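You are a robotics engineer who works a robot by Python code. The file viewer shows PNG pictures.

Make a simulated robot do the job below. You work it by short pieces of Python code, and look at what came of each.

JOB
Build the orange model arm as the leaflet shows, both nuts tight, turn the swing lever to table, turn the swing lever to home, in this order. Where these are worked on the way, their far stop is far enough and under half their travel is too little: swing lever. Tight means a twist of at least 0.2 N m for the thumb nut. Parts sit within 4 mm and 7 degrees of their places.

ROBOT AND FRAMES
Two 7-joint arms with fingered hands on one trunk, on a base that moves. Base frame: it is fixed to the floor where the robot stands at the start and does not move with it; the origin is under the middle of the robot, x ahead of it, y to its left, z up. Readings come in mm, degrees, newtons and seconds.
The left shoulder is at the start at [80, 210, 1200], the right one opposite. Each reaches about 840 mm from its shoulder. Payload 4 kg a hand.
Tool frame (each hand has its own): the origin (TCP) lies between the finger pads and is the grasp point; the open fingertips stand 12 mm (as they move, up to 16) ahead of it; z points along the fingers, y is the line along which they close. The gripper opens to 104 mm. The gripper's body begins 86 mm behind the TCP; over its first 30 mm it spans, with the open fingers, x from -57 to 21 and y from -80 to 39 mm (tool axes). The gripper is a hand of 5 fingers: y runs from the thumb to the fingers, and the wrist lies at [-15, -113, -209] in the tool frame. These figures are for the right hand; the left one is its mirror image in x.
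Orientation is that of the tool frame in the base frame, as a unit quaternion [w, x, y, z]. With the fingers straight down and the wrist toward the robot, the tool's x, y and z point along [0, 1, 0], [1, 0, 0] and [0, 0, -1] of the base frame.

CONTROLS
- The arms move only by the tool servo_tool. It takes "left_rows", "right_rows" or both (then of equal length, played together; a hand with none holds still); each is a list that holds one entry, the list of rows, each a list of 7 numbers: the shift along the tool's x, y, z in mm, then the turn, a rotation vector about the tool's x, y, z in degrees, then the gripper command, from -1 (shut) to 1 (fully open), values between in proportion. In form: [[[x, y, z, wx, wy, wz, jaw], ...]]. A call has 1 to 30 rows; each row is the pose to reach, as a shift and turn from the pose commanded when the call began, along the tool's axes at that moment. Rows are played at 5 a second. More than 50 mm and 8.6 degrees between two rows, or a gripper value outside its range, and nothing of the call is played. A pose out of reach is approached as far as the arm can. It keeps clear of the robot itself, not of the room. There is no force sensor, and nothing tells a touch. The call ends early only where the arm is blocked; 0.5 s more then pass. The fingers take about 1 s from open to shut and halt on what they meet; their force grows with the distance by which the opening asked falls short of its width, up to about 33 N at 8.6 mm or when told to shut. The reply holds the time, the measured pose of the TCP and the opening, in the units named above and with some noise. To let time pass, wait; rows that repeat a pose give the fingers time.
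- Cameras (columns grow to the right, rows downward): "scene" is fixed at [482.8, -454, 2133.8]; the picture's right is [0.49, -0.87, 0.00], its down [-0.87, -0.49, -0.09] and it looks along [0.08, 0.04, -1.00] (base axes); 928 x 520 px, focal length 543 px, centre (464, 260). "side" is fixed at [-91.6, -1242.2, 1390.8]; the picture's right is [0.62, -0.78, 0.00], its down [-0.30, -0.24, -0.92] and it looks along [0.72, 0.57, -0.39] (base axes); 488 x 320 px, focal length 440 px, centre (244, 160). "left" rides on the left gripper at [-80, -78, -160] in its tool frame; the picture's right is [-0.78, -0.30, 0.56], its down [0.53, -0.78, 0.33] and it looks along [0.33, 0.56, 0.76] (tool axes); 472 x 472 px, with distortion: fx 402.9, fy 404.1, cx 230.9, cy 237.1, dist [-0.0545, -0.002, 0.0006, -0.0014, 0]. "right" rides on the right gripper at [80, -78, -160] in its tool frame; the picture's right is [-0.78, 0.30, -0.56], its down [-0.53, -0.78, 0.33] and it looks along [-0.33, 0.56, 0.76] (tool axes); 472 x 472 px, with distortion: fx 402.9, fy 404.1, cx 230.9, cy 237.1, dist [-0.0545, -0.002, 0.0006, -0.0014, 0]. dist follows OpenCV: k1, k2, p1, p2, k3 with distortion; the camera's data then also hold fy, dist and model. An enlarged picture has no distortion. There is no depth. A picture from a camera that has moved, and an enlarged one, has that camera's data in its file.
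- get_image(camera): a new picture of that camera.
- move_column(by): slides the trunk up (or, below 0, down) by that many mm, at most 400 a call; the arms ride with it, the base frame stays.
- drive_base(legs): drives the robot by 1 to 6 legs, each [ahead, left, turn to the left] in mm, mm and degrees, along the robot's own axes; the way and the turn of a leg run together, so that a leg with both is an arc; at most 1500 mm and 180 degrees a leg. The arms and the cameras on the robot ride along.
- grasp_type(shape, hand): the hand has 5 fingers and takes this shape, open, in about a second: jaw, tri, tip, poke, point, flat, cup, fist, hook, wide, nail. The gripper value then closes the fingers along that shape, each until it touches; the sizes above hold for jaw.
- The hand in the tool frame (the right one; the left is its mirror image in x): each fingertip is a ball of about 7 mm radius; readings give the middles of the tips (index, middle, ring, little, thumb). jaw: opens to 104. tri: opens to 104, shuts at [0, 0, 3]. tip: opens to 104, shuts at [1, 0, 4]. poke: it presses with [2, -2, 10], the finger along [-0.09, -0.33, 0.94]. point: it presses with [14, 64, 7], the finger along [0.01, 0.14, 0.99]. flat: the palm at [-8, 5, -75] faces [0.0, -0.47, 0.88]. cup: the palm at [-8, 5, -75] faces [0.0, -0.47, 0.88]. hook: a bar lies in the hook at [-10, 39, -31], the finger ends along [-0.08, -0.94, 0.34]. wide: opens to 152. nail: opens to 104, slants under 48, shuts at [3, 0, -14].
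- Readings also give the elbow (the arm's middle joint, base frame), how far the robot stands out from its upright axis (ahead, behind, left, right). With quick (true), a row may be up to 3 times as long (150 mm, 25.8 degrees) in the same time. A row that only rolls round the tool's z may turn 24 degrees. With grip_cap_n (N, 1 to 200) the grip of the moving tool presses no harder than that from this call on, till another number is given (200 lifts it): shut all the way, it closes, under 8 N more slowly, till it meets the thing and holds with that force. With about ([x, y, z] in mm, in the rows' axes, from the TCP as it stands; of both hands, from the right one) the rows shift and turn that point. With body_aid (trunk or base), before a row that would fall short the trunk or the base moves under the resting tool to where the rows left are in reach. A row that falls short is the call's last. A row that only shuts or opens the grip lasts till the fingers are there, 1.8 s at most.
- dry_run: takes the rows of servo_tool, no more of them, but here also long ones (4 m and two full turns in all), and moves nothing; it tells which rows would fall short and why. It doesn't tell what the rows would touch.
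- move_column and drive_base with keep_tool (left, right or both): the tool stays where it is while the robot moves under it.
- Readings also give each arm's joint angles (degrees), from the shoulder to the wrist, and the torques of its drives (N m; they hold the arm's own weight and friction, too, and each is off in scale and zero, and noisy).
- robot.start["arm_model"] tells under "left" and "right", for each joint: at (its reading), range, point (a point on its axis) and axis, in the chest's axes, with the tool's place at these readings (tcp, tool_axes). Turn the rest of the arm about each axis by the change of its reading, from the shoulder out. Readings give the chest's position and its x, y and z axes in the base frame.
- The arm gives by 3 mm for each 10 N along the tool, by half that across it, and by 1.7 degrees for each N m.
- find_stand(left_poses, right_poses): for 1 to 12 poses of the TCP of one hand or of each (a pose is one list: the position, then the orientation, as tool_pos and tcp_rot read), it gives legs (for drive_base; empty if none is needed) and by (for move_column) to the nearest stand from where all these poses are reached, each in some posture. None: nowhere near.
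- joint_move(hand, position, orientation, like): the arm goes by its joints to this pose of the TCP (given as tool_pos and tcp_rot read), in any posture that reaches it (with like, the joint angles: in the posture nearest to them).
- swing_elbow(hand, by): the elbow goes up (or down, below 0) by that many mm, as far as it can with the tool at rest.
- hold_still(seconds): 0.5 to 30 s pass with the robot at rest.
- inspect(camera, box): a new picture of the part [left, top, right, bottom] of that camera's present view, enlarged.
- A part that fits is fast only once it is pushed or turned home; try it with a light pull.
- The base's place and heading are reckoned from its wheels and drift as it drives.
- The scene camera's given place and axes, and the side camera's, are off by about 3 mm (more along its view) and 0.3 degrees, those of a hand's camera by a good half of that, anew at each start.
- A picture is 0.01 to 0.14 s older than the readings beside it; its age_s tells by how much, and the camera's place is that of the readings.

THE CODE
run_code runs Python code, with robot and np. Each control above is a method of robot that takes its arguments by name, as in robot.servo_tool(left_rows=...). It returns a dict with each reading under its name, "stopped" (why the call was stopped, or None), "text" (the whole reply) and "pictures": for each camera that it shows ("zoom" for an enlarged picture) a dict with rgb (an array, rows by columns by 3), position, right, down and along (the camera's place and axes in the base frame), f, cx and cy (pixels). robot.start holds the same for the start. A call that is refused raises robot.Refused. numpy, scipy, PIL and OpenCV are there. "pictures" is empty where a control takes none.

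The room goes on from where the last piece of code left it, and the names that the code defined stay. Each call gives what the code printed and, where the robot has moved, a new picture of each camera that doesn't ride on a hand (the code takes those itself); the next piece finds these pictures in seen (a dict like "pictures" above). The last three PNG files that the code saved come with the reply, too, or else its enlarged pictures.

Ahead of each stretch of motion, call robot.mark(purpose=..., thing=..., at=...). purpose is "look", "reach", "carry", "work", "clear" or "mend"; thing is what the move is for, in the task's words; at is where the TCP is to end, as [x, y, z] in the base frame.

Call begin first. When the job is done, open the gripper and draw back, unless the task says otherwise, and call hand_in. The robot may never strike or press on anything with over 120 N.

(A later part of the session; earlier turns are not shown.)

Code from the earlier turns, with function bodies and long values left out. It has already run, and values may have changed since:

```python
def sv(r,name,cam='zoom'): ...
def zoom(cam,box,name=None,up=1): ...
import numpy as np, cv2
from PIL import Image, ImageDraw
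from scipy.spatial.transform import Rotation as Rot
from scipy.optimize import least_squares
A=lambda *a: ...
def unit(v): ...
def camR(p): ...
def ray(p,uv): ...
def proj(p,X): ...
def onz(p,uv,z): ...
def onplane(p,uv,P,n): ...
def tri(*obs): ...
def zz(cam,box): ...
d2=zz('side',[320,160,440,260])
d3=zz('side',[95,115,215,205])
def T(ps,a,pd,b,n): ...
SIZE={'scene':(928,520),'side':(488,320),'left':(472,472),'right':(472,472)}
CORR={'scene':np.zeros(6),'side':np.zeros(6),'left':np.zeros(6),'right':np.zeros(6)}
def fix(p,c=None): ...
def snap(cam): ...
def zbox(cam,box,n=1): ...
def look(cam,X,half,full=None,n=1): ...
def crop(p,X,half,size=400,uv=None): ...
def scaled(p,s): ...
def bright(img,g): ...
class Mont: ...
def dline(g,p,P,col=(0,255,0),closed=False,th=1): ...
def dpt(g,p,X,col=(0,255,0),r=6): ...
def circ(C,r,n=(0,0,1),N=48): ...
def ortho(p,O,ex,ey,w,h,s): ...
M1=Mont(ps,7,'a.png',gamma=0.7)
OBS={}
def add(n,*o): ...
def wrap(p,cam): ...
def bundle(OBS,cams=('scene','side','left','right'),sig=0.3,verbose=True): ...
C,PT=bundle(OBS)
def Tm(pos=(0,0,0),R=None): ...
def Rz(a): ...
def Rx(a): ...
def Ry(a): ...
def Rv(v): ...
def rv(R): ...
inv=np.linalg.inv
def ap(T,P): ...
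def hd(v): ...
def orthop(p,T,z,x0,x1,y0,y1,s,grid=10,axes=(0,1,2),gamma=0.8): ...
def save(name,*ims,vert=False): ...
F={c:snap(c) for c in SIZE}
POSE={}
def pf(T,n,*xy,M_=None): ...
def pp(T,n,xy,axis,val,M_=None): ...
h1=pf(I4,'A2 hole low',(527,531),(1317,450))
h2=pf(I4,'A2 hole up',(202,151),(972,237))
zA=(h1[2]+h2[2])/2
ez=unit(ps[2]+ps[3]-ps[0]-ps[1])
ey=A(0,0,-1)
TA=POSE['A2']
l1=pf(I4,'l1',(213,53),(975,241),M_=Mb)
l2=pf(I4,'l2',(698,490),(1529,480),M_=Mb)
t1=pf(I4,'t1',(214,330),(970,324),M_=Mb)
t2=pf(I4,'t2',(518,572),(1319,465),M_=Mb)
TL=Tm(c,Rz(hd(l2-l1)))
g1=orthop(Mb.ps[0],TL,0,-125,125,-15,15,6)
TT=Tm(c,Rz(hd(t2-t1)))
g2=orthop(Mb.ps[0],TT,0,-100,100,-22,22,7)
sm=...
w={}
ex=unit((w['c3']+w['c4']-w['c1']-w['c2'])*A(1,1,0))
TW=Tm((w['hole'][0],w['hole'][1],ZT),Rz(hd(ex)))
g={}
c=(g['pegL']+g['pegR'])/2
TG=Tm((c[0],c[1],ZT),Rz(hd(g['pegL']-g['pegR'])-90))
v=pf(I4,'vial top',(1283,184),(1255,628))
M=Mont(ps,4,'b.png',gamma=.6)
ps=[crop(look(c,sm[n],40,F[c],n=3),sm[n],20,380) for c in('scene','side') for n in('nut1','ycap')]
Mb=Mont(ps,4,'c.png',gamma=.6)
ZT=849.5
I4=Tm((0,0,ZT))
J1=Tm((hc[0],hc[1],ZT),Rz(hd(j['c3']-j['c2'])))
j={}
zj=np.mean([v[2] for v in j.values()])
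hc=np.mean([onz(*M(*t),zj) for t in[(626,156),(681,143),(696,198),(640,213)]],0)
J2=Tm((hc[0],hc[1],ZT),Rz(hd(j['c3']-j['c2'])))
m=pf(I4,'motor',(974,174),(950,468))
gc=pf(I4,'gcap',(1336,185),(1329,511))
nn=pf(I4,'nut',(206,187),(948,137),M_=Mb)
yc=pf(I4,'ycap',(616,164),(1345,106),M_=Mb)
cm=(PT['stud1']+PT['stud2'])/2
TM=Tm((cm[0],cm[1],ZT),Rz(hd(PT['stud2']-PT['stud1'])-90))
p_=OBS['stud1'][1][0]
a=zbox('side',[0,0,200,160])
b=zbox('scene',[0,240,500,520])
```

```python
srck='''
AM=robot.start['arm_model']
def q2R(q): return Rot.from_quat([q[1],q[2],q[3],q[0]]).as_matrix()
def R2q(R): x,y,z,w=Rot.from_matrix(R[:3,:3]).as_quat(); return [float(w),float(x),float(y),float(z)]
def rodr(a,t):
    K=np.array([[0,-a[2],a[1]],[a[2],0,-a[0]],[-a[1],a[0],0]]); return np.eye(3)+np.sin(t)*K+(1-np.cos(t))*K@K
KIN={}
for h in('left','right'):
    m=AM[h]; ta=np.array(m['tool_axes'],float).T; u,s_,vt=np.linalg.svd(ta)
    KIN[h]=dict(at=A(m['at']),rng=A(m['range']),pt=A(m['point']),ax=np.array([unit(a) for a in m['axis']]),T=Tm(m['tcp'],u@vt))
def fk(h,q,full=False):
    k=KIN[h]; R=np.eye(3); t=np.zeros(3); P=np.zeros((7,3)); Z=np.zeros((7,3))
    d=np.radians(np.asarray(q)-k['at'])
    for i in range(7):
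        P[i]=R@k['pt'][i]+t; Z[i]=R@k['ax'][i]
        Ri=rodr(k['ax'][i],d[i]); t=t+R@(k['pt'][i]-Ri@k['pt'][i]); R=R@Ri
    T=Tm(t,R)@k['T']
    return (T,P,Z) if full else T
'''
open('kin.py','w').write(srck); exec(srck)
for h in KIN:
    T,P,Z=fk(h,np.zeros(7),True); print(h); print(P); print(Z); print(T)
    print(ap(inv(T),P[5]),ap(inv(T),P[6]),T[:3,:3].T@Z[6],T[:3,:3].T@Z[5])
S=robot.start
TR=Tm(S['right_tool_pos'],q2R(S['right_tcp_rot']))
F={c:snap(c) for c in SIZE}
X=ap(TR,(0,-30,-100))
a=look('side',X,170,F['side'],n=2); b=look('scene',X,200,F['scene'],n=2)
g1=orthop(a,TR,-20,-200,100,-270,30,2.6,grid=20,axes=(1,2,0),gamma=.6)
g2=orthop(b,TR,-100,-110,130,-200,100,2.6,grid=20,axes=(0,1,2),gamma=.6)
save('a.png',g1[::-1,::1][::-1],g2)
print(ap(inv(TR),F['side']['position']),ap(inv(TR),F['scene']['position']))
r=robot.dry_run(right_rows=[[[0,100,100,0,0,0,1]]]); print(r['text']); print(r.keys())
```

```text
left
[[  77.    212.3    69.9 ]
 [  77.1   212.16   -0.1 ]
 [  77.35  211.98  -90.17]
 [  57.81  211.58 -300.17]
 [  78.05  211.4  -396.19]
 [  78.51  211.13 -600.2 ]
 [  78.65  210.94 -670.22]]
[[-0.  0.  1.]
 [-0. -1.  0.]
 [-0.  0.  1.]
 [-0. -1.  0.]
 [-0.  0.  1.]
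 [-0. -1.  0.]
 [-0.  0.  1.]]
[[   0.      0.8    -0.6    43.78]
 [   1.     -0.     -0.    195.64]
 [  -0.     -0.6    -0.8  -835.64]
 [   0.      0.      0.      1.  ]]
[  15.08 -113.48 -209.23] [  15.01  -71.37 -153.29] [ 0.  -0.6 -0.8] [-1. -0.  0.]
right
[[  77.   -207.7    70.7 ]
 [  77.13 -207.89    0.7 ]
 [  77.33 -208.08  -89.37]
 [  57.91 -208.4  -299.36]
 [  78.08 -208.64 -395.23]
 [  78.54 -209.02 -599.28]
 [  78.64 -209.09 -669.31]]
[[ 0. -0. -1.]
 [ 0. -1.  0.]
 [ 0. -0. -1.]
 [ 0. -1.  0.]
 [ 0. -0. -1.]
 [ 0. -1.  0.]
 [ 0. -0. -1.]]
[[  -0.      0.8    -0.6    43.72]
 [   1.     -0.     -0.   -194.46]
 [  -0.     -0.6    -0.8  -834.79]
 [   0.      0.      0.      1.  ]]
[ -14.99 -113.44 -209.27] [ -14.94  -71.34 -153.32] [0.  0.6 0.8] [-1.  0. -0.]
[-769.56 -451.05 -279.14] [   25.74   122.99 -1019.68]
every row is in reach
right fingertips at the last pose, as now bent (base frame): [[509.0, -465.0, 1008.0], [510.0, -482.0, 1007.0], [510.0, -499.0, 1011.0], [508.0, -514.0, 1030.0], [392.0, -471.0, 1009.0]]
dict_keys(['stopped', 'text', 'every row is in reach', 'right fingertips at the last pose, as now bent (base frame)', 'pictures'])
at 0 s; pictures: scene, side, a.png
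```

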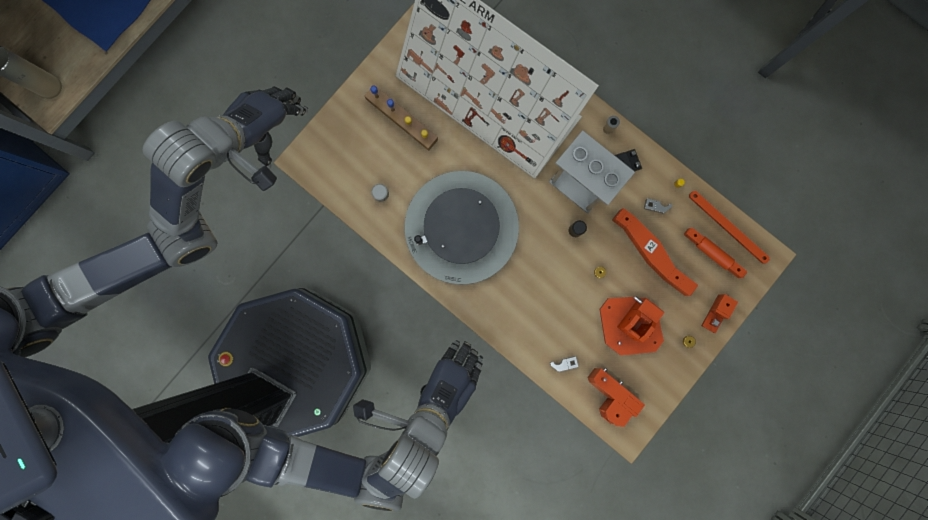

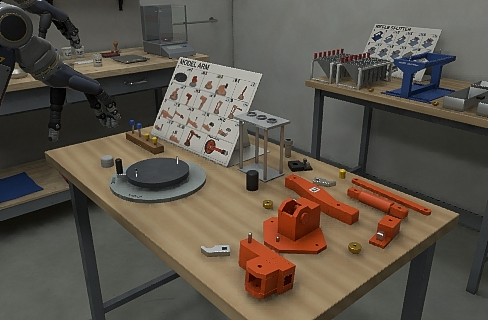

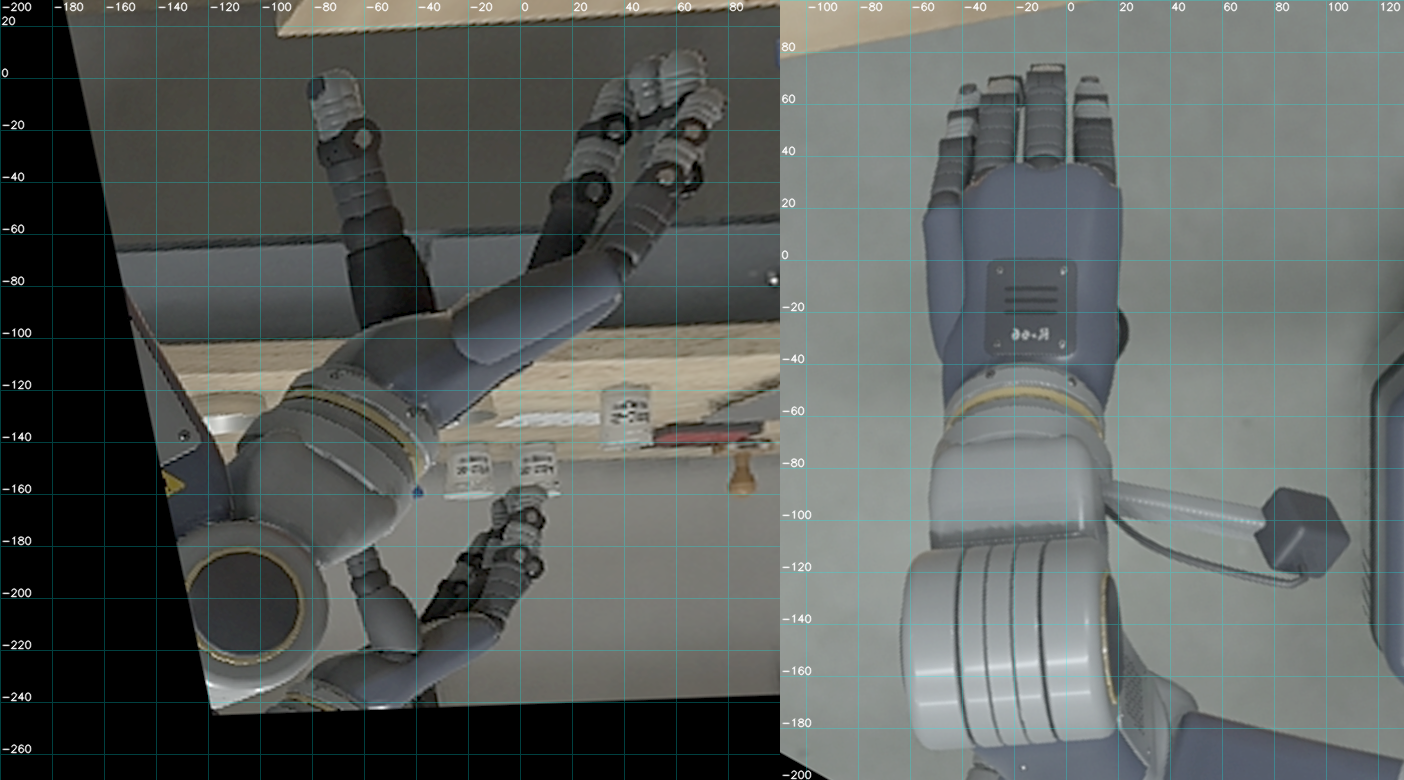

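```python
ZT=849.3
TM=Tm((cm[0],cm[1],ZT),Rz(hd(PT['stud2']-PT['stud1'])-90)); W0=inv(TM); WOFF=W0.copy()
srcm='''
from scipy.spatial import ConvexHull
from scipy.ndimage import map_coordinates, gaussian_filter
def fix(p,c=None):
    q=dict(p); raw=p.get('raw')
    if raw is None:
        raw=(np.array(p['position'],float),camR(p)); q['raw']=raw
    c=CORR[p['cam']] if c is None else c
    R=raw[1]@Rv(c[3:]); o=raw[0]+raw[1]@c[:3]
    W=p['W'] if p['cam'] in('left','right') else W0
    q['position']=W[:3,:3]@o+W[:3,3]; R=W[:3,:3]@R; q['right'],q['down'],q['along']=R.T
    return q
class Part:
    def __init__(s): s.solids=[]; s.lines=[]; s.cyls=[]; s._s=None
    def v3(s,poly,ax,t):
        P=np.asarray(poly,float); return np.insert(P,ax,t,axis=1)
    def loop(s,P): s.lines.append(np.vstack([P,P[:1]])); return s
    def line(s,*P): s.lines.append(np.array(P,float)); return s
    def prism(s,poly,ax,a,b,edges=True):
        """convex polygon (in the two other axes, in order) drawn along axis ax"""
        P=s.v3(poly,ax,a);Q=s.v3(poly,ax,b); s.solids.append(np.vstack([P,Q]))
        if edges:
            s.loop(P);s.loop(Q)
            for p,q in zip(P,Q): s.line(p,q)
        return s
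    def box(s,x0,x1,y0,y1,z0,z1,edges=True): return s.prism([(x0,y0),(x1,y0),(x1,y1),(x0,y1)],2,z0,z1,edges)
    def ring(s,C,r,ax): return s.loop(circ(C,r,np.eye(3)[ax],24))
    def cyl(s,c,r,ax,a,b,ca=0,cb=0):
        """cylinder at c (two other axes) from a to b, chamfers ca, cb"""
        n=np.eye(3)[ax]; C=lambda t:np.insert(np.asarray(c,float),ax,t); g=np.sign(b-a); V=[]
        for t,rr in ([(a,r-ca),(a+g*ca,r)] if ca else [(a,r)])+([(b-g*cb,r),(b,r-cb)] if cb else [(b,r)]):
            s.ring(C(t),rr,ax); V.append(circ(C(t),rr,n,24))
        s.solids.append(np.vstack(V)); s.cyls.append((C(a+g*ca),C(b-g*cb),r)); return s
    def hulls(s):
        if s._s is None:
            s._s=[]
            for V in s.solids:
                E=ConvexHull(V).equations; _,i=np.unique(E.round(5),axis=0,return_index=True); s._s.append(E[i])
        return s._s
    def samples(s,eye,step=2.0,counts=None):
        segs=[(L[i],L[i+1]) for L in s.lines for i in range(len(L)-1)]
        for a,b,r in s.cyls:
            n=unit(b-a); v=eye-a; v=v-n*(v@n); d=np.linalg.norm(v); v=v/d; w=np.cross(n,v); c=min(r/d,1); sn=np.sqrt(1-c*c)
            for g in(1,-1): o=r*(c*v+g*sn*w); segs.append((a+o,b+o))
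        a=np.array([q[0] for q in segs]); b=np.array([q[1] for q in segs]); L=np.linalg.norm(b-a,axis=1)+1e-9
        if counts is None: counts=np.maximum(1,np.round(L/step)).astype(int)
        idx=np.repeat(np.arange(len(segs)),counts); t=np.concatenate([(np.arange(c)+.5)/c for c in counts])
        return a[idx]+(b-a)[idx]*t[:,None], ((b-a)/L[:,None])[idx], counts
def hidden(X,eye,part,T,shrink=0.25):
    Ti=inv(T); x=ap(Ti,X); e=ap(Ti,eye); d=e-x; hid=np.zeros(len(X),bool)
    for E in part.hulls():
        num=-(x@E[:,:3].T+E[:,3]+shrink); den=d@E[:,:3].T
        with np.errstate(divide='ignore',invalid='ignore'): t=num/den
        lo=np.where(den<0,t,-np.inf).max(1); hi=np.where(den>0,t,np.inf).min(1)
        hid|=(np.maximum(lo,0)<np.minimum(hi,1))&~((np.abs(den)<1e-9)&(num<0)).any(1)
    return hid
def hid_sph(X,eye,S):
    if S is None or len(S)==0: return np.zeros(len(X),bool)
    d=eye-X; L=np.linalg.norm(d,axis=1); d=d/L[:,None]; v=S[None,:,:3]-X[:,None,:]; t=np.clip((v*d[:,None,:]).sum(2),0,L[:,None]-25)
    return (np.linalg.norm(v-t[...,None]*d[:,None,:],axis=2)<S[None,:,3]).any(1)
def vis_samples(part,T,p,others=(),sph=None,step=2.0):
    eye=p['position']; x,t,cn=part.samples(ap(inv(T),eye),step); X=ap(T,x); ok=((X-eye)@p['along'])>20
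    ok&=~hidden(X,eye,part,T)
    for q,Tq in others: ok&=~hidden(X,eye,q,Tq)
    ok&=~hid_sph(X,eye,sph)
    uv=proj(p,X); H,W=p['rgb'].shape[:2]; ok&=(uv[:,0]>3)&(uv[:,0]<W-3)&(uv[:,1]>3)&(uv[:,1]<H-3)
    return x,t,cn,ok
def dpart(g,p,part,T,col=(0,255,0),others=(),sph=None,step=None):
    d=abs((T[:3,3]-p['position'])@p['along']); step=step or max(0.4,4*d/p['f'])
    x,t,cn,ok=vis_samples(part,T,p,others,sph,step)
    for u in proj(p,ap(T,x[ok]))-.5: cv2.circle(g,(int(round(u[0]*16)),int(round(u[1]*16))),8,col,-1,cv2.LINE_AA,4)
def edge_match(p,X,Tn,rng,thr=4,prior=0.6):
    """strongest edge along the normal within rng mm: returns pixel, normal, weight, mm per px"""
    if '_sm' not in p or p['_sm'][0] is not p['rgb']: p['_sm']=(p['rgb'],gaussian_filter(255*(p['rgb']/255.)**.7,(.7,.7,0)))
    im=p['_sm'][1]; uv=proj(p,X); t=proj(p,X+Tn*.2)-uv; tl=np.linalg.norm(t,axis=1); t/=tl[:,None]+1e-9; n=np.c_[-t[:,1],t[:,0]]
    mm=((X-p['position'])@p['along'])/p['f']; R=max(2.,rng/np.median(mm)); k=np.arange(-np.ceil(R)-1,np.ceil(R)+1.01,.5)
    pr=0
    for o in(-1.5,0,1.5):
        G=uv[:,None,:]+k[None,:,None]*n[:,None,:]+o*t[:,None,:]-.5
        pr=pr+np.stack([map_coordinates(im[...,c],[G[...,1],G[...,0]],order=1,mode='nearest') for c in range(3)],-1)/3
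    gr=np.linalg.norm(pr[:,2:]-pr[:,:-2],axis=2); kk=k[1:-1]
    sc=gr*np.exp(-prior*(kk/R)**2)[None]; loc=np.zeros_like(sc,bool); loc[:,1:-1]=(gr[:,1:-1]>=gr[:,:-2])&(gr[:,1:-1]>gr[:,2:]); sc=np.where(loc,sc,0)
    i=np.clip(sc.argmax(1),1,len(kk)-2); r=np.arange(len(X)); a,b,c=gr[r,i-1],gr[r,i],gr[r,i+1]
    off=kk[i]+.5*np.clip(.5*(a-c)/(a-2*b+c-1e-9),-1,1)
    w=np.clip((b-thr*.5)/thr,0,1)*(sc.max(1)>0)*(tl*mm/.2>.15)
    return uv+off[:,None]*n,n,w,mm
def dT(x): return Tm(x[:3],Rv(x[3:6]))
def fit(model,T,ps,free=(0,1,2,3,4,5),dims=None,rngs=(3,2,1.2,.8,.6),others=(),sph=None,verbose=True,centre=None,prior=None,sel=None,world=True):
    """edge fit of a part's pose; free: components (world axes, about centre) left open"""
    dims=dict(dims or {}); dk=list(dims); mk=(lambda d:model(**d)) if callable(model) else (lambda d:model)
    free=list(free); T=T.copy(); T0=T.copy()
    c0=np.zeros(3) if centre is None else np.asarray(centre,float)
    def pose(x):
        v=np.zeros(6); v[free]=x[:len(free)]
        if not world: return T0@Tm(c0)@dT(v)@Tm(-c0)
        c=ap(T0,c0); return Tm(c)@dT(v)@Tm(-c)@T0
    x=np.r_[np.zeros(len(free)),[dims[k] for k in dk]]; x00=x.copy()
    pri=np.r_[[(prior if prior is not None else (10,10,10,10,10,10))[i] for i in free],[3.]*len(dk)]
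    for rng in rngs:
        T=pose(x); part=mk(dict(zip(dk,x[len(free):]))); D=[]
        for p in ps:
            xs,ts,cn,ok=vis_samples(part,T,p,others,sph,1.5)
            if sel is not None: ok&=sel(xs)
            if ok.sum()<3: continue
            D.append((p,cn,ok,xs[ok],ap(inv(T),p['position']))+edge_match(p,ap(T,xs[ok]),ts[ok]@T[:3,:3].T,rng))
        def res(x):
            T=pose(x); r=[]; pt=mk(dict(zip(dk,x[len(free):]))) if dk else None
            for p,cn,ok,xs,eye,uv,n,w,mm in D:
                if dk: xs=pt.samples(eye,counts=cn)[0][ok]
                r.append(((proj(p,ap(T,xs))-uv)*n).sum(1)*mm*w)
            return np.concatenate(r+[(x-x00)/pri*.6])
        s=least_squares(res,x,loss='cauchy',f_scale=max(.15,rng/4),max_nfev=25); x=s.x
    r=res(x)[:-len(x)]; w=np.concatenate([d[7] for d in D]); T=pose(x)
    if verbose:
        J=s.jac; sd=np.sqrt(np.diag(np.linalg.pinv(J.T@J)))*.5
        print('fit: n',[int((d[7]>.5).sum()) for d in D],'med %.2f in %.2f'%(np.median(np.abs(r[w>.5])),np.mean(np.abs(r[w>.5])<.35)),'moved',x[:len(free)],'sd',sd[:len(free)],{k:round(v,2) for k,v in zip(dk,x[len(free):])} or '')
    return (T,dict(zip(dk,x[len(free):]))) if dk else T
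def show(T,n=''): print(n,'pos',T[:3,3],'ypr',Rot.from_matrix(T[:3,:3]).as_euler('ZYX',degrees=True))
def m_base(t=10,xr=-60,yr=24,xf=72,hw=25,hi=16,zb=70,zc=84,zh=60,px=-46,pz=56,pl=47,mx=52,mz=22,bx=26,rx=-56,mr=4,zw=66,sx=16.5):
    p=Part(); p.prism([(xf,-22),(xf,22),(16,80),(-16,80),(xr,yr),(xr,-yr),(-16,-80),(16,-80)],2,0,t)
    p.box(rx,-bx,-hw,hw,t,zb,False); p.loop(A([(rx,-hw,zb),(rx,hw,zb),(-bx,hw,zb),(-bx,-hw,zb)])); p.loop(A([(rx,-hw,t),(rx,hw,t),(bx,hw,t),(bx,-hw,t)]))
    ch=[(bx,t),(bx,zb),(12,zc),(-12,zc),(-bx,zb),(-bx,t)]
    for g in(-1,1):
        p.prism(ch,1,g*hi,g*hw,False); p.line((rx,g*hw,t),(rx,g*hw,zb)); p.line(*[(x,g*hw,z) for x,z in ch[:5]]); p.line((bx,g*hi,zw),*[(x,g*hi,z) for x,z in ch[1:5]])
        for x,z in ch[1:4]: p.line((x,g*hi,z),(x,g*hw,z))
        p.ring((0,g*66,t),3.4,2); p.ring((0,g*hi,zh),4.3,1)
        p.box(min(g*sx,g*bx),max(g*sx,g*bx),-hi,hi,t,zw-1,False)
    p.ring((0,-hw,zh),4.3,1); p.cyl((px,pz),4,1,-hw,-pl,0,1.5); p.cyl((mx,0),mr,2,t,mz,0,1.5); p.cyl((0,zh),12,1,hw,hw+4,0,1)
    return p
def m_A2(hw=15.6,ht=15,z0=-50,z1=16,ux=41,uz=171.5,z2=161,z3=193.5,lx=-3,lz=86,rx=45,rz=81):
    p=Part(); c=1.5
    p.prism([(-hw,z0+c),(hw,z0+c),(hw,z1),(-hw,z1)],1,-ht,ht,False); p.prism([(-hw,z1),(hw,z1),(rx,rz),(ux+hw,z2),(ux-hw,z2),(lx,lz)],1,-ht,ht,False); p.prism([(ux-hw,z2),(ux+hw,z2),(ux+hw,z3-c),(ux-hw,z3-c)],1,-ht,ht,False)
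    o=[(-hw,z0+c),(hw,z0+c),(hw,z1),(rx,rz),(ux+hw,z2),(ux+hw,z3-c),(ux-hw,z3-c),(ux-hw,z2),(lx,lz),(-hw,z1)]
    for g in(-1,1): p.loop(p.v3(o,1,g*ht)); p.ring((0,g*ht,0),4.2,1); p.ring((ux,g*ht,uz),4.2,1)
    for i in(0,1,5,6): p.line((o[i][0],-ht,o[i][1]),(o[i][0],ht,o[i][1]))
    for x,z in((0,z0),(ux,z3)): p.loop(A([(x-hw+c,-ht+c,z),(x+hw-c,-ht+c,z),(x+hw-c,ht-c,z),(x-hw+c,ht-c,z)]))
    return p
def m_elbow(hw=25,hi=16,nx=26,zb=23.5,zt=57.5,xf=35.5,xr=-89.5,zl=-19,zk=-9.3,px=-74,pz=41,pl=47,p1=-74,p2=-28,pt=69.5,fz=40,fs=10.5,hx=18,zw=-8):
    p=Part(); o=[(xf,zb),(xf,zt),(-80,zt),(xr,zt-9),(xr,zb+8),(-80,zb)]; p.prism(o,1,-hw,hw,False)
    ch=[(nx,zb),(nx,zk),(11,zl),(-11,zl),(-nx,zk),(-nx,zb)]
    for g in(-1,1):
        p.prism(ch,1,g*hi,g*hw,False); p.loop(p.v3(o+ch[::-1],1,g*hw)); p.line(*[(x,g*hi,z) for x,z in ch[1:5]])
        for x,z in ch[1:5]: p.line((x,g*hi,z),(x,g*hw,z))
        p.box(min(g*16.5,g*nx),max(g*16.5,g*nx),-hi,hi,zw,zb,False); p.line((g*nx,-hw,zb),(g*nx,hw,zb))
    for x,z in o: p.line((x,-hw,z),(x,hw,z))
    p.ring((0,-hw,0),4.3,1); p.ring((0,hi,0),4.3,1); p.ring((hx,0,zt),4.3,2); p.cyl((0,0),12,1,hw,hw+4,0,1)
    p.cyl((px,pz),4,1,-hw,-pl,0,1.5); p.cyl((p1,0),4,2,zt,pt,0,1.5); p.cyl((p2,0),4,2,zt,pt,0,1.5)
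    p.loop(A([(xf,-fs,fz-fs),(xf,fs,fz-fs),(xf,fs,fz+fs),(xf,-fs,fz+fs)]))
    return p
def m_link(L=107.65,w=10,t=10,e=12,r=4.9):
    p=Part(); E=L+e; p.prism([(-w,-E+5),(-w+5,-E),(w-5,-E),(w,-E+5),(w,E-5),(w-5,E),(-w+5,E),(-w,E-5)],1,-t/2,t/2)
    for g in(-1,1):
        for k in(-1,1): p.ring((0,k*t/2,g*L),r,1)
    return p
def m_tube(r=15,a=45,e=82,hx=63,s=10):
    p=Part(); p.cyl((0,0),r,0,-a,a,1.5,1.5)
    for g in(-1,1):
        p.box(min(g*a,g*(e-2)),max(g*a,g*(e-2)),-s,s,-s,s); p.ring((g*hx,0,s),4.2,2); p.loop(A([(g*e,-s+2,-s+2),(g*e,s-2,-s+2),(g*e,s-2,s-2),(g*e,-s+2,s-2)]))
    return p
def m_wrist(x0=-18,x1=27.6,x2=67.3,hw=17.2,h=34,t=8,px=48.3,ph=27,s=7):
    """origin: on the table under the pin hole"""
    p=Part(); p.box(x0,x1,-hw,hw,0,h,False); p.box(x1,x2,-hw,hw,0,t,False); o=[(x0,0),(x2,0),(x2,t),(x1,t),(x1,h),(x0,h)]
    for g in(-1,1): p.loop(p.v3(o,1,g*hw))
    for x,z in o: p.line((x,-hw,z),(x,hw,z))
    p.box(px-s,px+s,-s,s,t,ph-2); p.loop(A([(px-s+2,-s+2,ph),(px+s-2,-s+2,ph),(px+s-2,s-2,ph),(px-s+2,s-2,ph)])); p.ring((0,0,h),4.2,2)
    p.loop(A([(x0,-10.5,h/2-10.5),(x0,10.5,h/2-10.5),(x0,10.5,h/2+10.5),(x0,-10.5,h/2+10.5)]))
    return p
def m_grip(x0=-18,x1=21,x2=46,hw=26,h=14,t=7,px=34.5,py=14,ph=24,s=5,hs=7.4,w2=25):
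    """origin: bottom of the square hole"""
    p=Part(); c=3; p.prism([(x0,-hw+c),(x0+c,-hw),(x1-c,-hw),(x1,-hw+c),(x1,hw-c),(x1-c,hw),(x0+c,hw),(x0,hw-c)],2,0,h); p.box(x1,x2,-w2,w2,0,t)
    for g in(-1,1): p.box(px-s,px+s,g*py-s,g*py+s,t,ph-1.5); p.loop(A([(px+a*(s-1.5),g*py+b*(s-1.5),ph) for a,b in((-1,-1),(1,-1),(1,1),(-1,1))]))
    p.loop(A([(-hs,-hs,h),(hs,-hs,h),(hs,hs,h),(-hs,hs,h)]))
    return p
def m_jaw(g=1,h=12,x0=-11,hw=12,x1=35.6,x2=49.7,nx=32,ny=14,nr=11.4,hs=5.5):
    """g=1: notch on the +y side"""
    p=Part(); p.prism([(x0,-hw*g),(x1,-hw*g),(x2,7.8*g),(x2,hw*g),(x0,hw*g)],2,0,h,False)
    a0=np.arcsin((ny-hw)/nr); t=np.linspace(-a0,-np.pi+a0,12); o=[(x0,-hw*g),(x1,-hw*g),(x2,7.8*g),(x2,hw*g)]+[(nx+nr*np.cos(a),g*(ny+nr*np.sin(a))) for a in t]+[(x0,hw*g)]
    p.loop(p.v3(o,2,h)); p.line(*p.v3([o[-2],o[-1]]+o[:5],2,0))
    for i in(0,1,2,3,-1): p.line((*o[i],0),(*o[i],h))
    p.loop(A([(-hs,-hs,h),(hs,-hs,h),(hs,hs,h),(-hs,hs,h)])); return p
def m_cyl(r=17,h=50,c=3): return Part().cyl((0,0),r,2,0,h,0,c)
def m_nut(r=13.4,h=15,z=5,rc=9):
    p=Part(); a=np.radians(np.arange(12)*30+15); p.prism(np.c_[r*np.cos(a),r*np.sin(a)],2,z,h,False); P=np.c_[r*np.cos(a),r*np.sin(a)]
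    p.loop(p.v3(P,2,h)); p.loop(p.v3(P,2,z)); p.cyls.append((A(0,0,z),A(0,0,h),r-.2)); p.cyl((0,0),rc,2,0,z); p.ring((0,0,h),3.2,2); return p
def m_pin(r=8,hh=17,rs=4,L=50,c=2):
    """origin: top of the head, shaft along -z"""
    return Part().cyl((0,0),r,2,-hh,0,1,c).cyl((0,0),rs,2,-hh,-hh-L,0,1.5)
def m_vial(r=14,rb=11,h=58.5,hf=11): return Part().cyl((0,0),r,2,h-hf,h).cyl((0,0),rb,2,0,h-hf,1,0).ring((0,0,h),8.2,2)
def m_turn(R=88,z=38,zb=22,st=58.4,kx=-52,ky=-89.8,kt=76,kr=9):
    p=Part().cyl((0,0),R,2,zb,z); p.cyl((0,-66),3,2,z,st,0,1).cyl((0,66),3,2,z,st,0,1).cyl((kx,ky),kr,2,35,kt,0,3); return p
def m_foot(R=133,h=10): return Part().cyl((0,0),R,2,0,h)
'''
open('mod.py','w').write(srcm); exec(srcm)
F={c:snap(c) for c in SIZE}
PM={k:ap(W0,v) for k,v in PT.items()}
def flat(T,z=0): 
    T=W0@T; T[2,3]=z; return T
P0={'base':flat(POSE['base']),'A2':W0@POSE['A2'],'elbow':W0@POSE['elbow'],'wrist':flat(TW),'grip':flat(TG@Tm((-34.5,0,0))),'jawR':flat(J1),'jawL':flat(J2),'tube':flat(TT,15),'link':flat(TL,5)@Tm(R=np.array([[0,-1,0],[0,0,-1],[1,0,0]]).T*1.0)}
P0['link']=flat(TL,5)@Tm(R=np.array([(0,1,0),(0,0,-1),(-1,0,0)],float).T)
for n,X in dict(motor=m,gcap=gc,ycap=yc,vial=v,nut1=PT['nut1'],nut2=PT['nut2']).items(): P0[n]=flat(Tm(X))
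for k in P0: show(P0[k],k)
def views(X,half,cams=('scene','side'),n=2): return [look(c,X,half,None,n) for c in cams]
DIM={}
V=views(ap(P0['base'],(0,0,40)),95)
T,d=fit(m_base,P0['base'],V,free=(0,1,5),dims=dict(t=10,xr=-60,yr=24,xf=72,hw=25,hi=16,zb=70,zc=84,zh=60,px=-46,pz=56,pl=47,mx=52,mz=22,bx=26,rx=-56,mr=4),rngs=(2,1.2,.8)); P0['base']=T; DIM['base']=d
V2=views(A(0,0,30),140)
T,d2=fit(m_turn,np.eye(4),V2,free=(0,1),dims=dict(R=88,z=38,zb=22,st=58.4,kx=-52,ky=-89.8,kt=76,kr=9),rngs=(4,3,2,1.2,.8))
T3,d3=fit(m_foot,np.eye(4),V2,free=(0,1),dims=dict(R=133,h=10),rngs=(6,4,3,2,1.2,.8),others=[(m_turn(**d2),T)])
def dr(g,p): dpart(g,p,m_base(**d),P0['base']); dpart(g,p,m_turn(**d2),T); dpart(g,p,m_foot(**d3),T3,others=[(m_turn(**d2),T)])
Mont([crop(p,ap(P0['base'],(0,0,40)),85,600) for p in V]+[crop(p,A(0,0,30),138,600) for p in V2],2,'a.png',dr,.7)
```

```text
Traceback (most recent call last):
  File "code18", line 203, in <module>
    for n,X in dict(motor=m,gcap=gc,ycap=yc,vial=v,nut1=PT['nut1'],nut2=PT['nut2']).items(): P0[n]=flat(Tm(X))
                                                                                                        ~~^^^
TypeError: float() argument must be a string or a real number, not 'dict'
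at 0 s; pictures: none, as the robot has not moved
```

```python
for n,X in dict(motor=PT['motor'],gcap=(615.72,-139.24,878),ycap=(982.8,-745.6,874),vial=(1018.9,-536.25,900),nut1=PT['nut1'],nut2=PT['nut2']).items(): P0[n]=flat(Tm(X))
for k in P0: show(P0[k],k)
def views(X,half,cams=('scene','side'),n=2): return [look(c,X,half,None,n) for c in cams]
DIM={}
V=views(ap(P0['base'],(0,0,40)),95)
P0['base'],DIM['base']=fit(m_base,P0['base'],V,free=(0,1,5),dims=dict(t=10,xr=-60,yr=24,xf=72,hw=25,hi=16,zb=70,zc=84,zh=60,px=-46,pz=56,pl=47,mx=52,mz=22,bx=26,rx=-56,mr=4),rngs=(2,1.2,.8))
V2=views(A(0,0,30),140)
P0['turn'],DIM['turn']=fit(m_turn,np.eye(4),V2,free=(0,1),dims=dict(R=88,z=38,zb=22,st=58.4,kx=-52,ky=-89.8,kt=76,kr=9),rngs=(4,3,2,1.2,.8))
P0['foot'],DIM['foot']=fit(m_foot,np.eye(4),V2,free=(0,1),dims=dict(R=133,h=10),rngs=(6,4,3,2,1.2,.8),others=[(m_turn(**DIM['turn']),P0['turn'])])
def dr(g,p):
    dpart(g,p,m_base(**DIM['base']),P0['base']); dpart(g,p,m_turn(**DIM['turn']),P0['turn']); dpart(g,p,m_foot(**DIM['foot']),P0['foot'],others=[(m_turn(**DIM['turn']),P0['turn'])])
_=Mont([crop(p,ap(P0['base'],(0,0,40)),85,600) for p in V]+[crop(p,A(0,0,30),138,600) for p in V2],2,'a.png',dr,.7)
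```

```text
base pos [450.82  76.55   0.  ] ypr [-88.18   0.     0.  ]
A2 pos [458.53 224.44  15.62] ypr [ 92.36   0.   -90.  ]
elbow pos [ 537.05 -110.58   31.78] ypr [  0.13   0.11 -96.16]
wrist pos [584.34 248.49   0.  ] ypr [-81.   0.   0.]
grip pos [195.92 357.41   0.  ] ypr [59.35  0.    0.  ]
jawR pos [309.27 326.88   0.  ] ypr [25.68  0.    0.  ]
jawL pos [399.01 -79.61   0.  ] ypr [-126.7    0.     0. ]
tube pos [495.35 331.08  15.  ] ypr [0.12 0.   0.  ]
link pos [485.61 403.95   5.  ] ypr [ 86.27   0.   -90.  ]
motor pos [211.96 167.56   0.  ] ypr [100.45   0.     0.  ]
gcap pos [-199.81  -60.62    0.  ] ypr [100.45   0.     0.  ]
ycap pos [329.9  410.36   0.  ] ypr [100.45   0.     0.  ]
vial pos [117.47 407.88   0.  ] ypr [100.45   0.     0.  ]
nut1 pos [317.64 125.14   0.  ] ypr [100.45   0.     0.  ]
nut2 pos [576.08 130.81   0.  ] ypr [100.45   0.     0.  ]
fit: n [1164, 1141] med 0.11 in 0.86 moved [ 0.1  -0.05 -0.03] sd [0.02 0.05 0.04] {'t': np.float64(9.75), 'xr': np.float64(-60.04), 'yr': np.float64(29.59), 'xf': np.float64(71.84), 'hw': np.float64(25.33), 'hi': np.float64(15.5), 'zb': np.float64(69.86), 'zc': np.float64(83.77), 'zh': np.float64(59.5), 'px': np.float64(-46.49), 'pz': np.float64(56.17), 'pl': np.float64(46.53), 'mx': np.float64(51.67), 'mz': np.float64(21.85), 'bx': np.float64(25.88), 'rx': np.float64(-55.78), 'mr': np.float64(3.4)}
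fit: n [768, 855] med 0.25 in 0.63 moved [-0.18  0.03] sd [0.06 0.06] {'R': np.float64(88.5), 'z': np.float64(35.98), 'zb': np.float64(20.6), 'st': np.float64(58.17), 'kx': np.float64(-51.97), 'ky': np.float64(-90.15), 'kt': np.float64(76.41), 'kr': np.float64(8.78)}
fit: n [768, 764] med 0.30 in 0.57 moved [-0.21  0.02] sd [0.06 0.05] {'R': np.float64(135.46), 'h': np.float64(11.56)}
at 0 s; pictures: a.png
```

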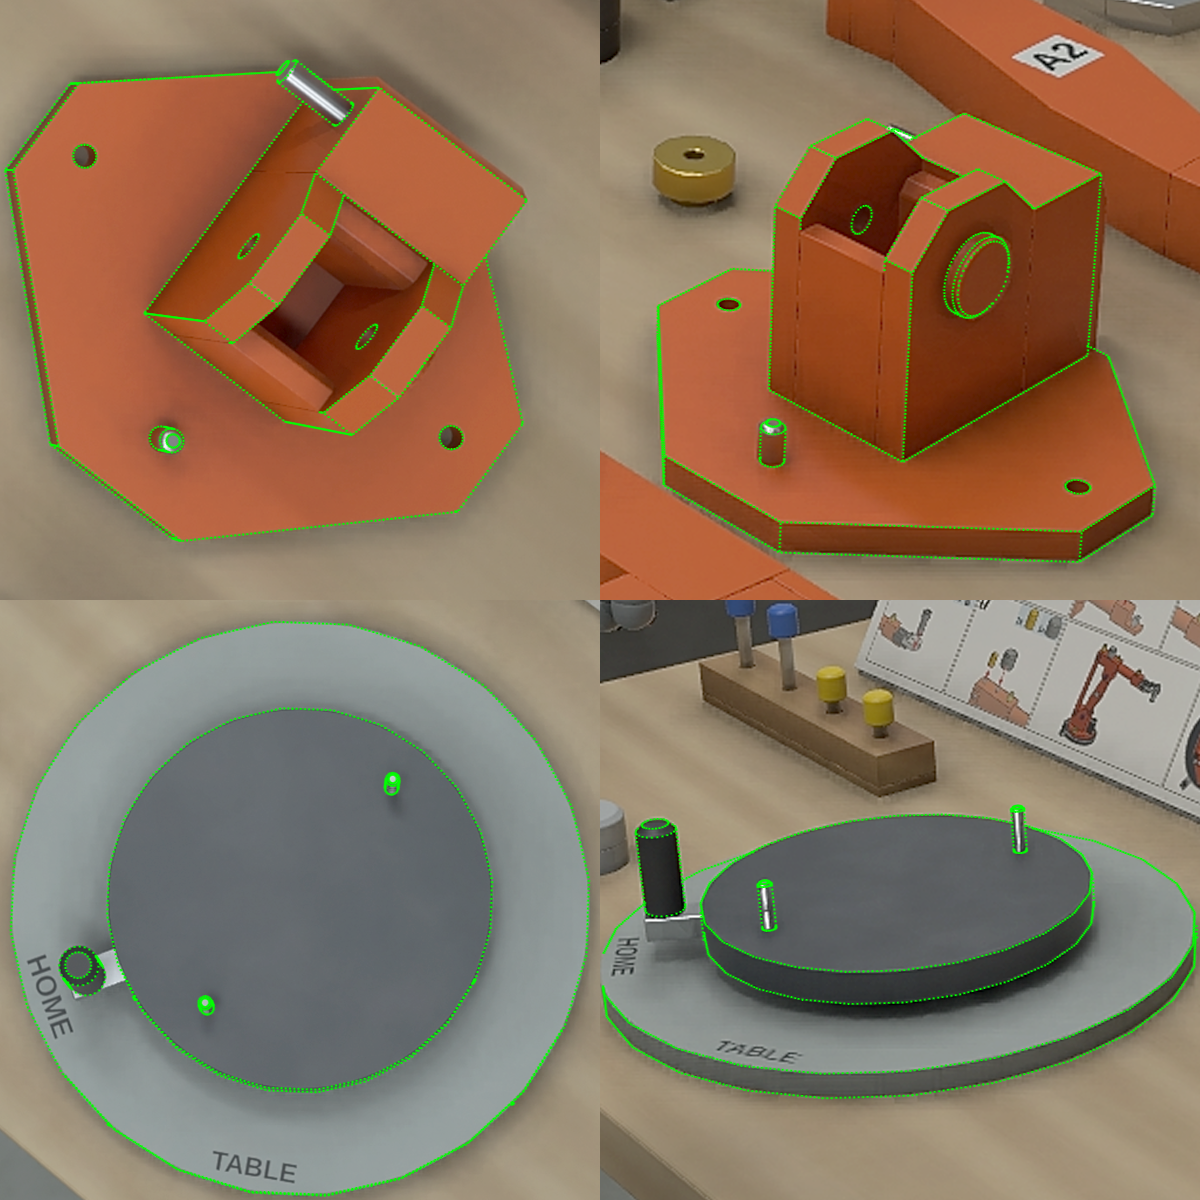

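```python
srcm=srcm.replace("def ring(s,C,r,ax): return s.loop(circ(C,r,np.eye(3)[ax],24))","def ring(s,C,r,ax): return s.loop(circ(C,r,np.eye(3)[ax],24 if r<30 else 120))")
srcm=srcm.replace("s.ring(C(t),rr,ax); V.append(circ(C(t),rr,n,24))","s.ring(C(t),rr,ax); V.append(circ(C(t),rr,n,24 if r<30 else 60))")
srcm=srcm.replace("{k:round(v,2) for","{k:round(float(v),2) for")
srcm=srcm.replace("def m_base(t=10,xr=-60,yr=24,xf=72,hw=25,hi=16,zb=70,zc=84,zh=60,px=-46,pz=56,pl=47,mx=52,mz=22,bx=26,rx=-56,mr=4,zw=66,sx=16.5):","def m_base(t=10,xr=-60,yr=30,xf=72,hw=25.3,hi=15.5,zb=70,zc=84,zh=60,px=-46.3,pz=56,pl=46.5,mx=52,mz=22,bx=26,rx=-56,mr=3.5,zw=66,sx=16.5,zr=60):")
srcm=srcm.replace("p.box(rx,-bx,-hw,hw,t,zb,False); p.loop(A([(rx,-hw,zb),(rx,hw,zb),(-bx,hw,zb),(-bx,-hw,zb)])); p.loop(A([(rx,-hw,t),(rx,hw,t),(bx,hw,t),(bx,-hw,t)]))","p.prism([(xr,t),(xr,zr),(rx,zb),(-bx,zb),(-bx,t)],1,-hw,hw,False); p.loop(A([(rx,-hw,zb),(rx,hw,zb),(-bx,hw,zb),(-bx,-hw,zb)])); p.line((xr,hw,t),(bx,hw,t),(bx,-hw,t),(xr,-hw,t)); p.line((xr,-hw,zr),(xr,hw,zr))")
srcm=srcm.replace("p.line((rx,g*hw,t),(rx,g*hw,zb));","p.line((xr,g*hw,t),(xr,g*hw,zr),(rx,g*hw,zb));")
open('mod.py','w').write(srcm); exec(srcm)
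P0['base'],DIM['base']=fit(m_base,P0['base'],V,free=(0,1,5),dims=dict(zr=60,xr=-60,zh=60,px=-46.3,pz=56),rngs=(2,1.2,.8))
P0['turn'],DIM['turn']=fit(m_turn,P0['turn'],V2,free=(0,1),dims=DIM['turn'],rngs=(1.2,.8,.6))
P0['foot'],DIM['foot']=fit(m_foot,P0['foot'],V2,free=(0,1),dims=DIM['foot'],rngs=(1.2,.8,.6),others=[(m_turn(**DIM['turn']),P0['turn'])])
MK={'base':m_base,'A2':m_A2,'elbow':m_elbow,'link':m_link,'tube':m_tube,'wrist':m_wrist,'grip':m_grip,'jawR':lambda **k:m_jaw(1,**k),'jawL':lambda **k:m_jaw(-1,**k),'motor':m_cyl,'gcap':m_cyl,'ycap':m_cyl,'vial':m_vial,'nut1':m_nut,'nut2':m_nut,'turn':m_turn,'foot':m_foot}
def dflt(f,*ks):
    import inspect as I; s=I.signature(f).parameters; return {k:s[k].default for k in ks}
stab=Part().box(81,219,212,302,161,169)
VV={}
def fitpart(n,c,half,free,dims,rngs=(2,1.2,.8,.6)):
    VV[n]=(views(ap(P0[n],c),half*1.05),c,half); print(n,end=' ')
    P0[n],DIM[n]=fit(MK[n],P0[n],VV[n][0],free=free,dims=dims,rngs=rngs,others=[(m_base(),P0['base']),(stab,np.eye(4))],centre=c)
P0['A2'][2,3]=15
fitpart('A2',(20,0,70),130,(0,1,5),dflt(m_A2,'hw','ht','z0','z1','ux','uz','z2','z3','lx','lz','rx','rz'),(3,2,1.2,.8,.6))
fitpart('elbow',(-25,0,25),85,(0,1,2,3,4,5),dflt(m_elbow,'hw','hi','nx','zb','zt','xf','xr','zl','zk','px','pz','pl','p1','p2','pt','fz','fs'))
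fitpart('link',(0,0,0),120,(0,1,5),dflt(m_link,'L','w','e','r'))
fitpart('tube',(0,0,0),85,(0,1,3,5),dflt(m_tube,'r','a','e','hx','s'))
fitpart('wrist',(25,0,15),50,(0,1,5),dflt(m_wrist,'x0','x1','x2','hw','h','t','px','ph','s'))
fitpart('grip',(14,0,10),45,(0,1,5),dflt(m_grip,'x0','x1','x2','hw','h','t','px','py','ph','s','hs','w2'))
ps=[];who=[]
for n in['A2','elbow','tube']:
    for p in VV[n][0]: ps.append(crop(p,ap(P0[n],VV[n][1]),VV[n][2],500)); who.append(n)
_=Mont([ps[i] for i in(0,2,4,1,3,5)],3,'a.png',lambda g,p,i:dpart(g,p,MK[who[(0,2,4,1,3,5)[i]]](**DIM[who[(0,2,4,1,3,5)[i]]]),P0[who[(0,2,4,1,3,5)[i]]]),.7)
```

```text
fit: n [1228, 1174] med 0.14 in 0.83 moved [-0.02  0.04  0.04] sd [0.02 0.03 0.04] {'zr': 61.64, 'xr': -59.59, 'zh': 59.46, 'px': -46.46, 'pz': 56.22}
fit: n [775, 851] med 0.20 in 0.69 moved [0.09 0.06] sd [0.05 0.05] {'R': 88.06, 'z': 35.98, 'zb': 20.66, 'st': 58.17, 'kx': -52.06, 'ky': -90.22, 'kt': 76.41, 'kr': 8.78}
fit: n [799, 779] med 0.16 in 0.80 moved [0.11 0.01] sd [0.04 0.04] {'R': 134.65, 'h': 11.56}
A2 fit: n [780, 695] med 0.08 in 0.88 moved [ 0.09  0.42 -0.22] sd [0.18 0.18 0.12] {'hw': 15.89, 'ht': 14.71, 'z0': -49.4, 'z1': 15.93, 'ux': 40.1, 'uz': 171.94, 'z2': 162.36, 'z3': 195.26, 'lx': -7.95, 'lz': 69.6, 'rx': 44.05, 'rz': 80.37}
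elbow fit: n [713, 827] med 0.13 in 0.82 moved [ 0.19  0.15 -0.32  0.12  0.02 -0.13] sd [0.07 0.14 0.07 0.1  0.08 0.08] {'hw': 25.22, 'hi': 15.73, 'nx': 25.85, 'zb': 23.68, 'zt': 57.93, 'xf': 34.8, 'xr': -89.77, 'zl': -19.23, 'zk': -9.68, 'px': -74.0, 'pz': 41.04, 'pl': 46.81, 'p1': -73.96, 'p2': -28.25, 'pt': 69.85, 'fz': 40.67, 'fs': 10.24}
link fit: n [590, 589] med 0.10 in 0.76 moved [ 0.02  0.24 -0.02] sd [0.07 0.04 0.03] {'L': 107.62, 'w': 9.94, 'e': 11.83, 'r': 4.88}
tube fit: n [574, 595] med 0.12 in 0.85 moved [-0.06  0.09  0.69  0.04] sd [0.05 0.05 0.27 0.04] {'r': 15.55, 'a': 44.45, 'e': 82.65, 'hx': 62.99, 's': 9.84}
wrist fit: n [485, 473] med 0.11 in 0.87 moved [ 0.18 -0.17  0.37] sd [0.06 0.21 0.08] {'x0': -17.91, 'x1': 27.76, 'x2': 66.69, 'hw': 17.29, 'h': 34.42, 't': 8.02, 'px': 47.92, 'ph': 26.51, 's': 6.92}
grip fit: n [327, 505] med 0.12 in 0.80 moved [-0.58  0.17 -0.4 ] sd [0.1  0.15 0.16] {'x0': -17.25, 'x1': 20.7, 'x2': 46.61, 'hw': 25.8, 'h': 14.37, 't': 7.58, 'px': 34.95, 'py': 14.0, 'ph': 23.45, 's': 4.97, 'hs': 7.34, 'w2': 25.71}
at 0 s; pictures: a.png
```

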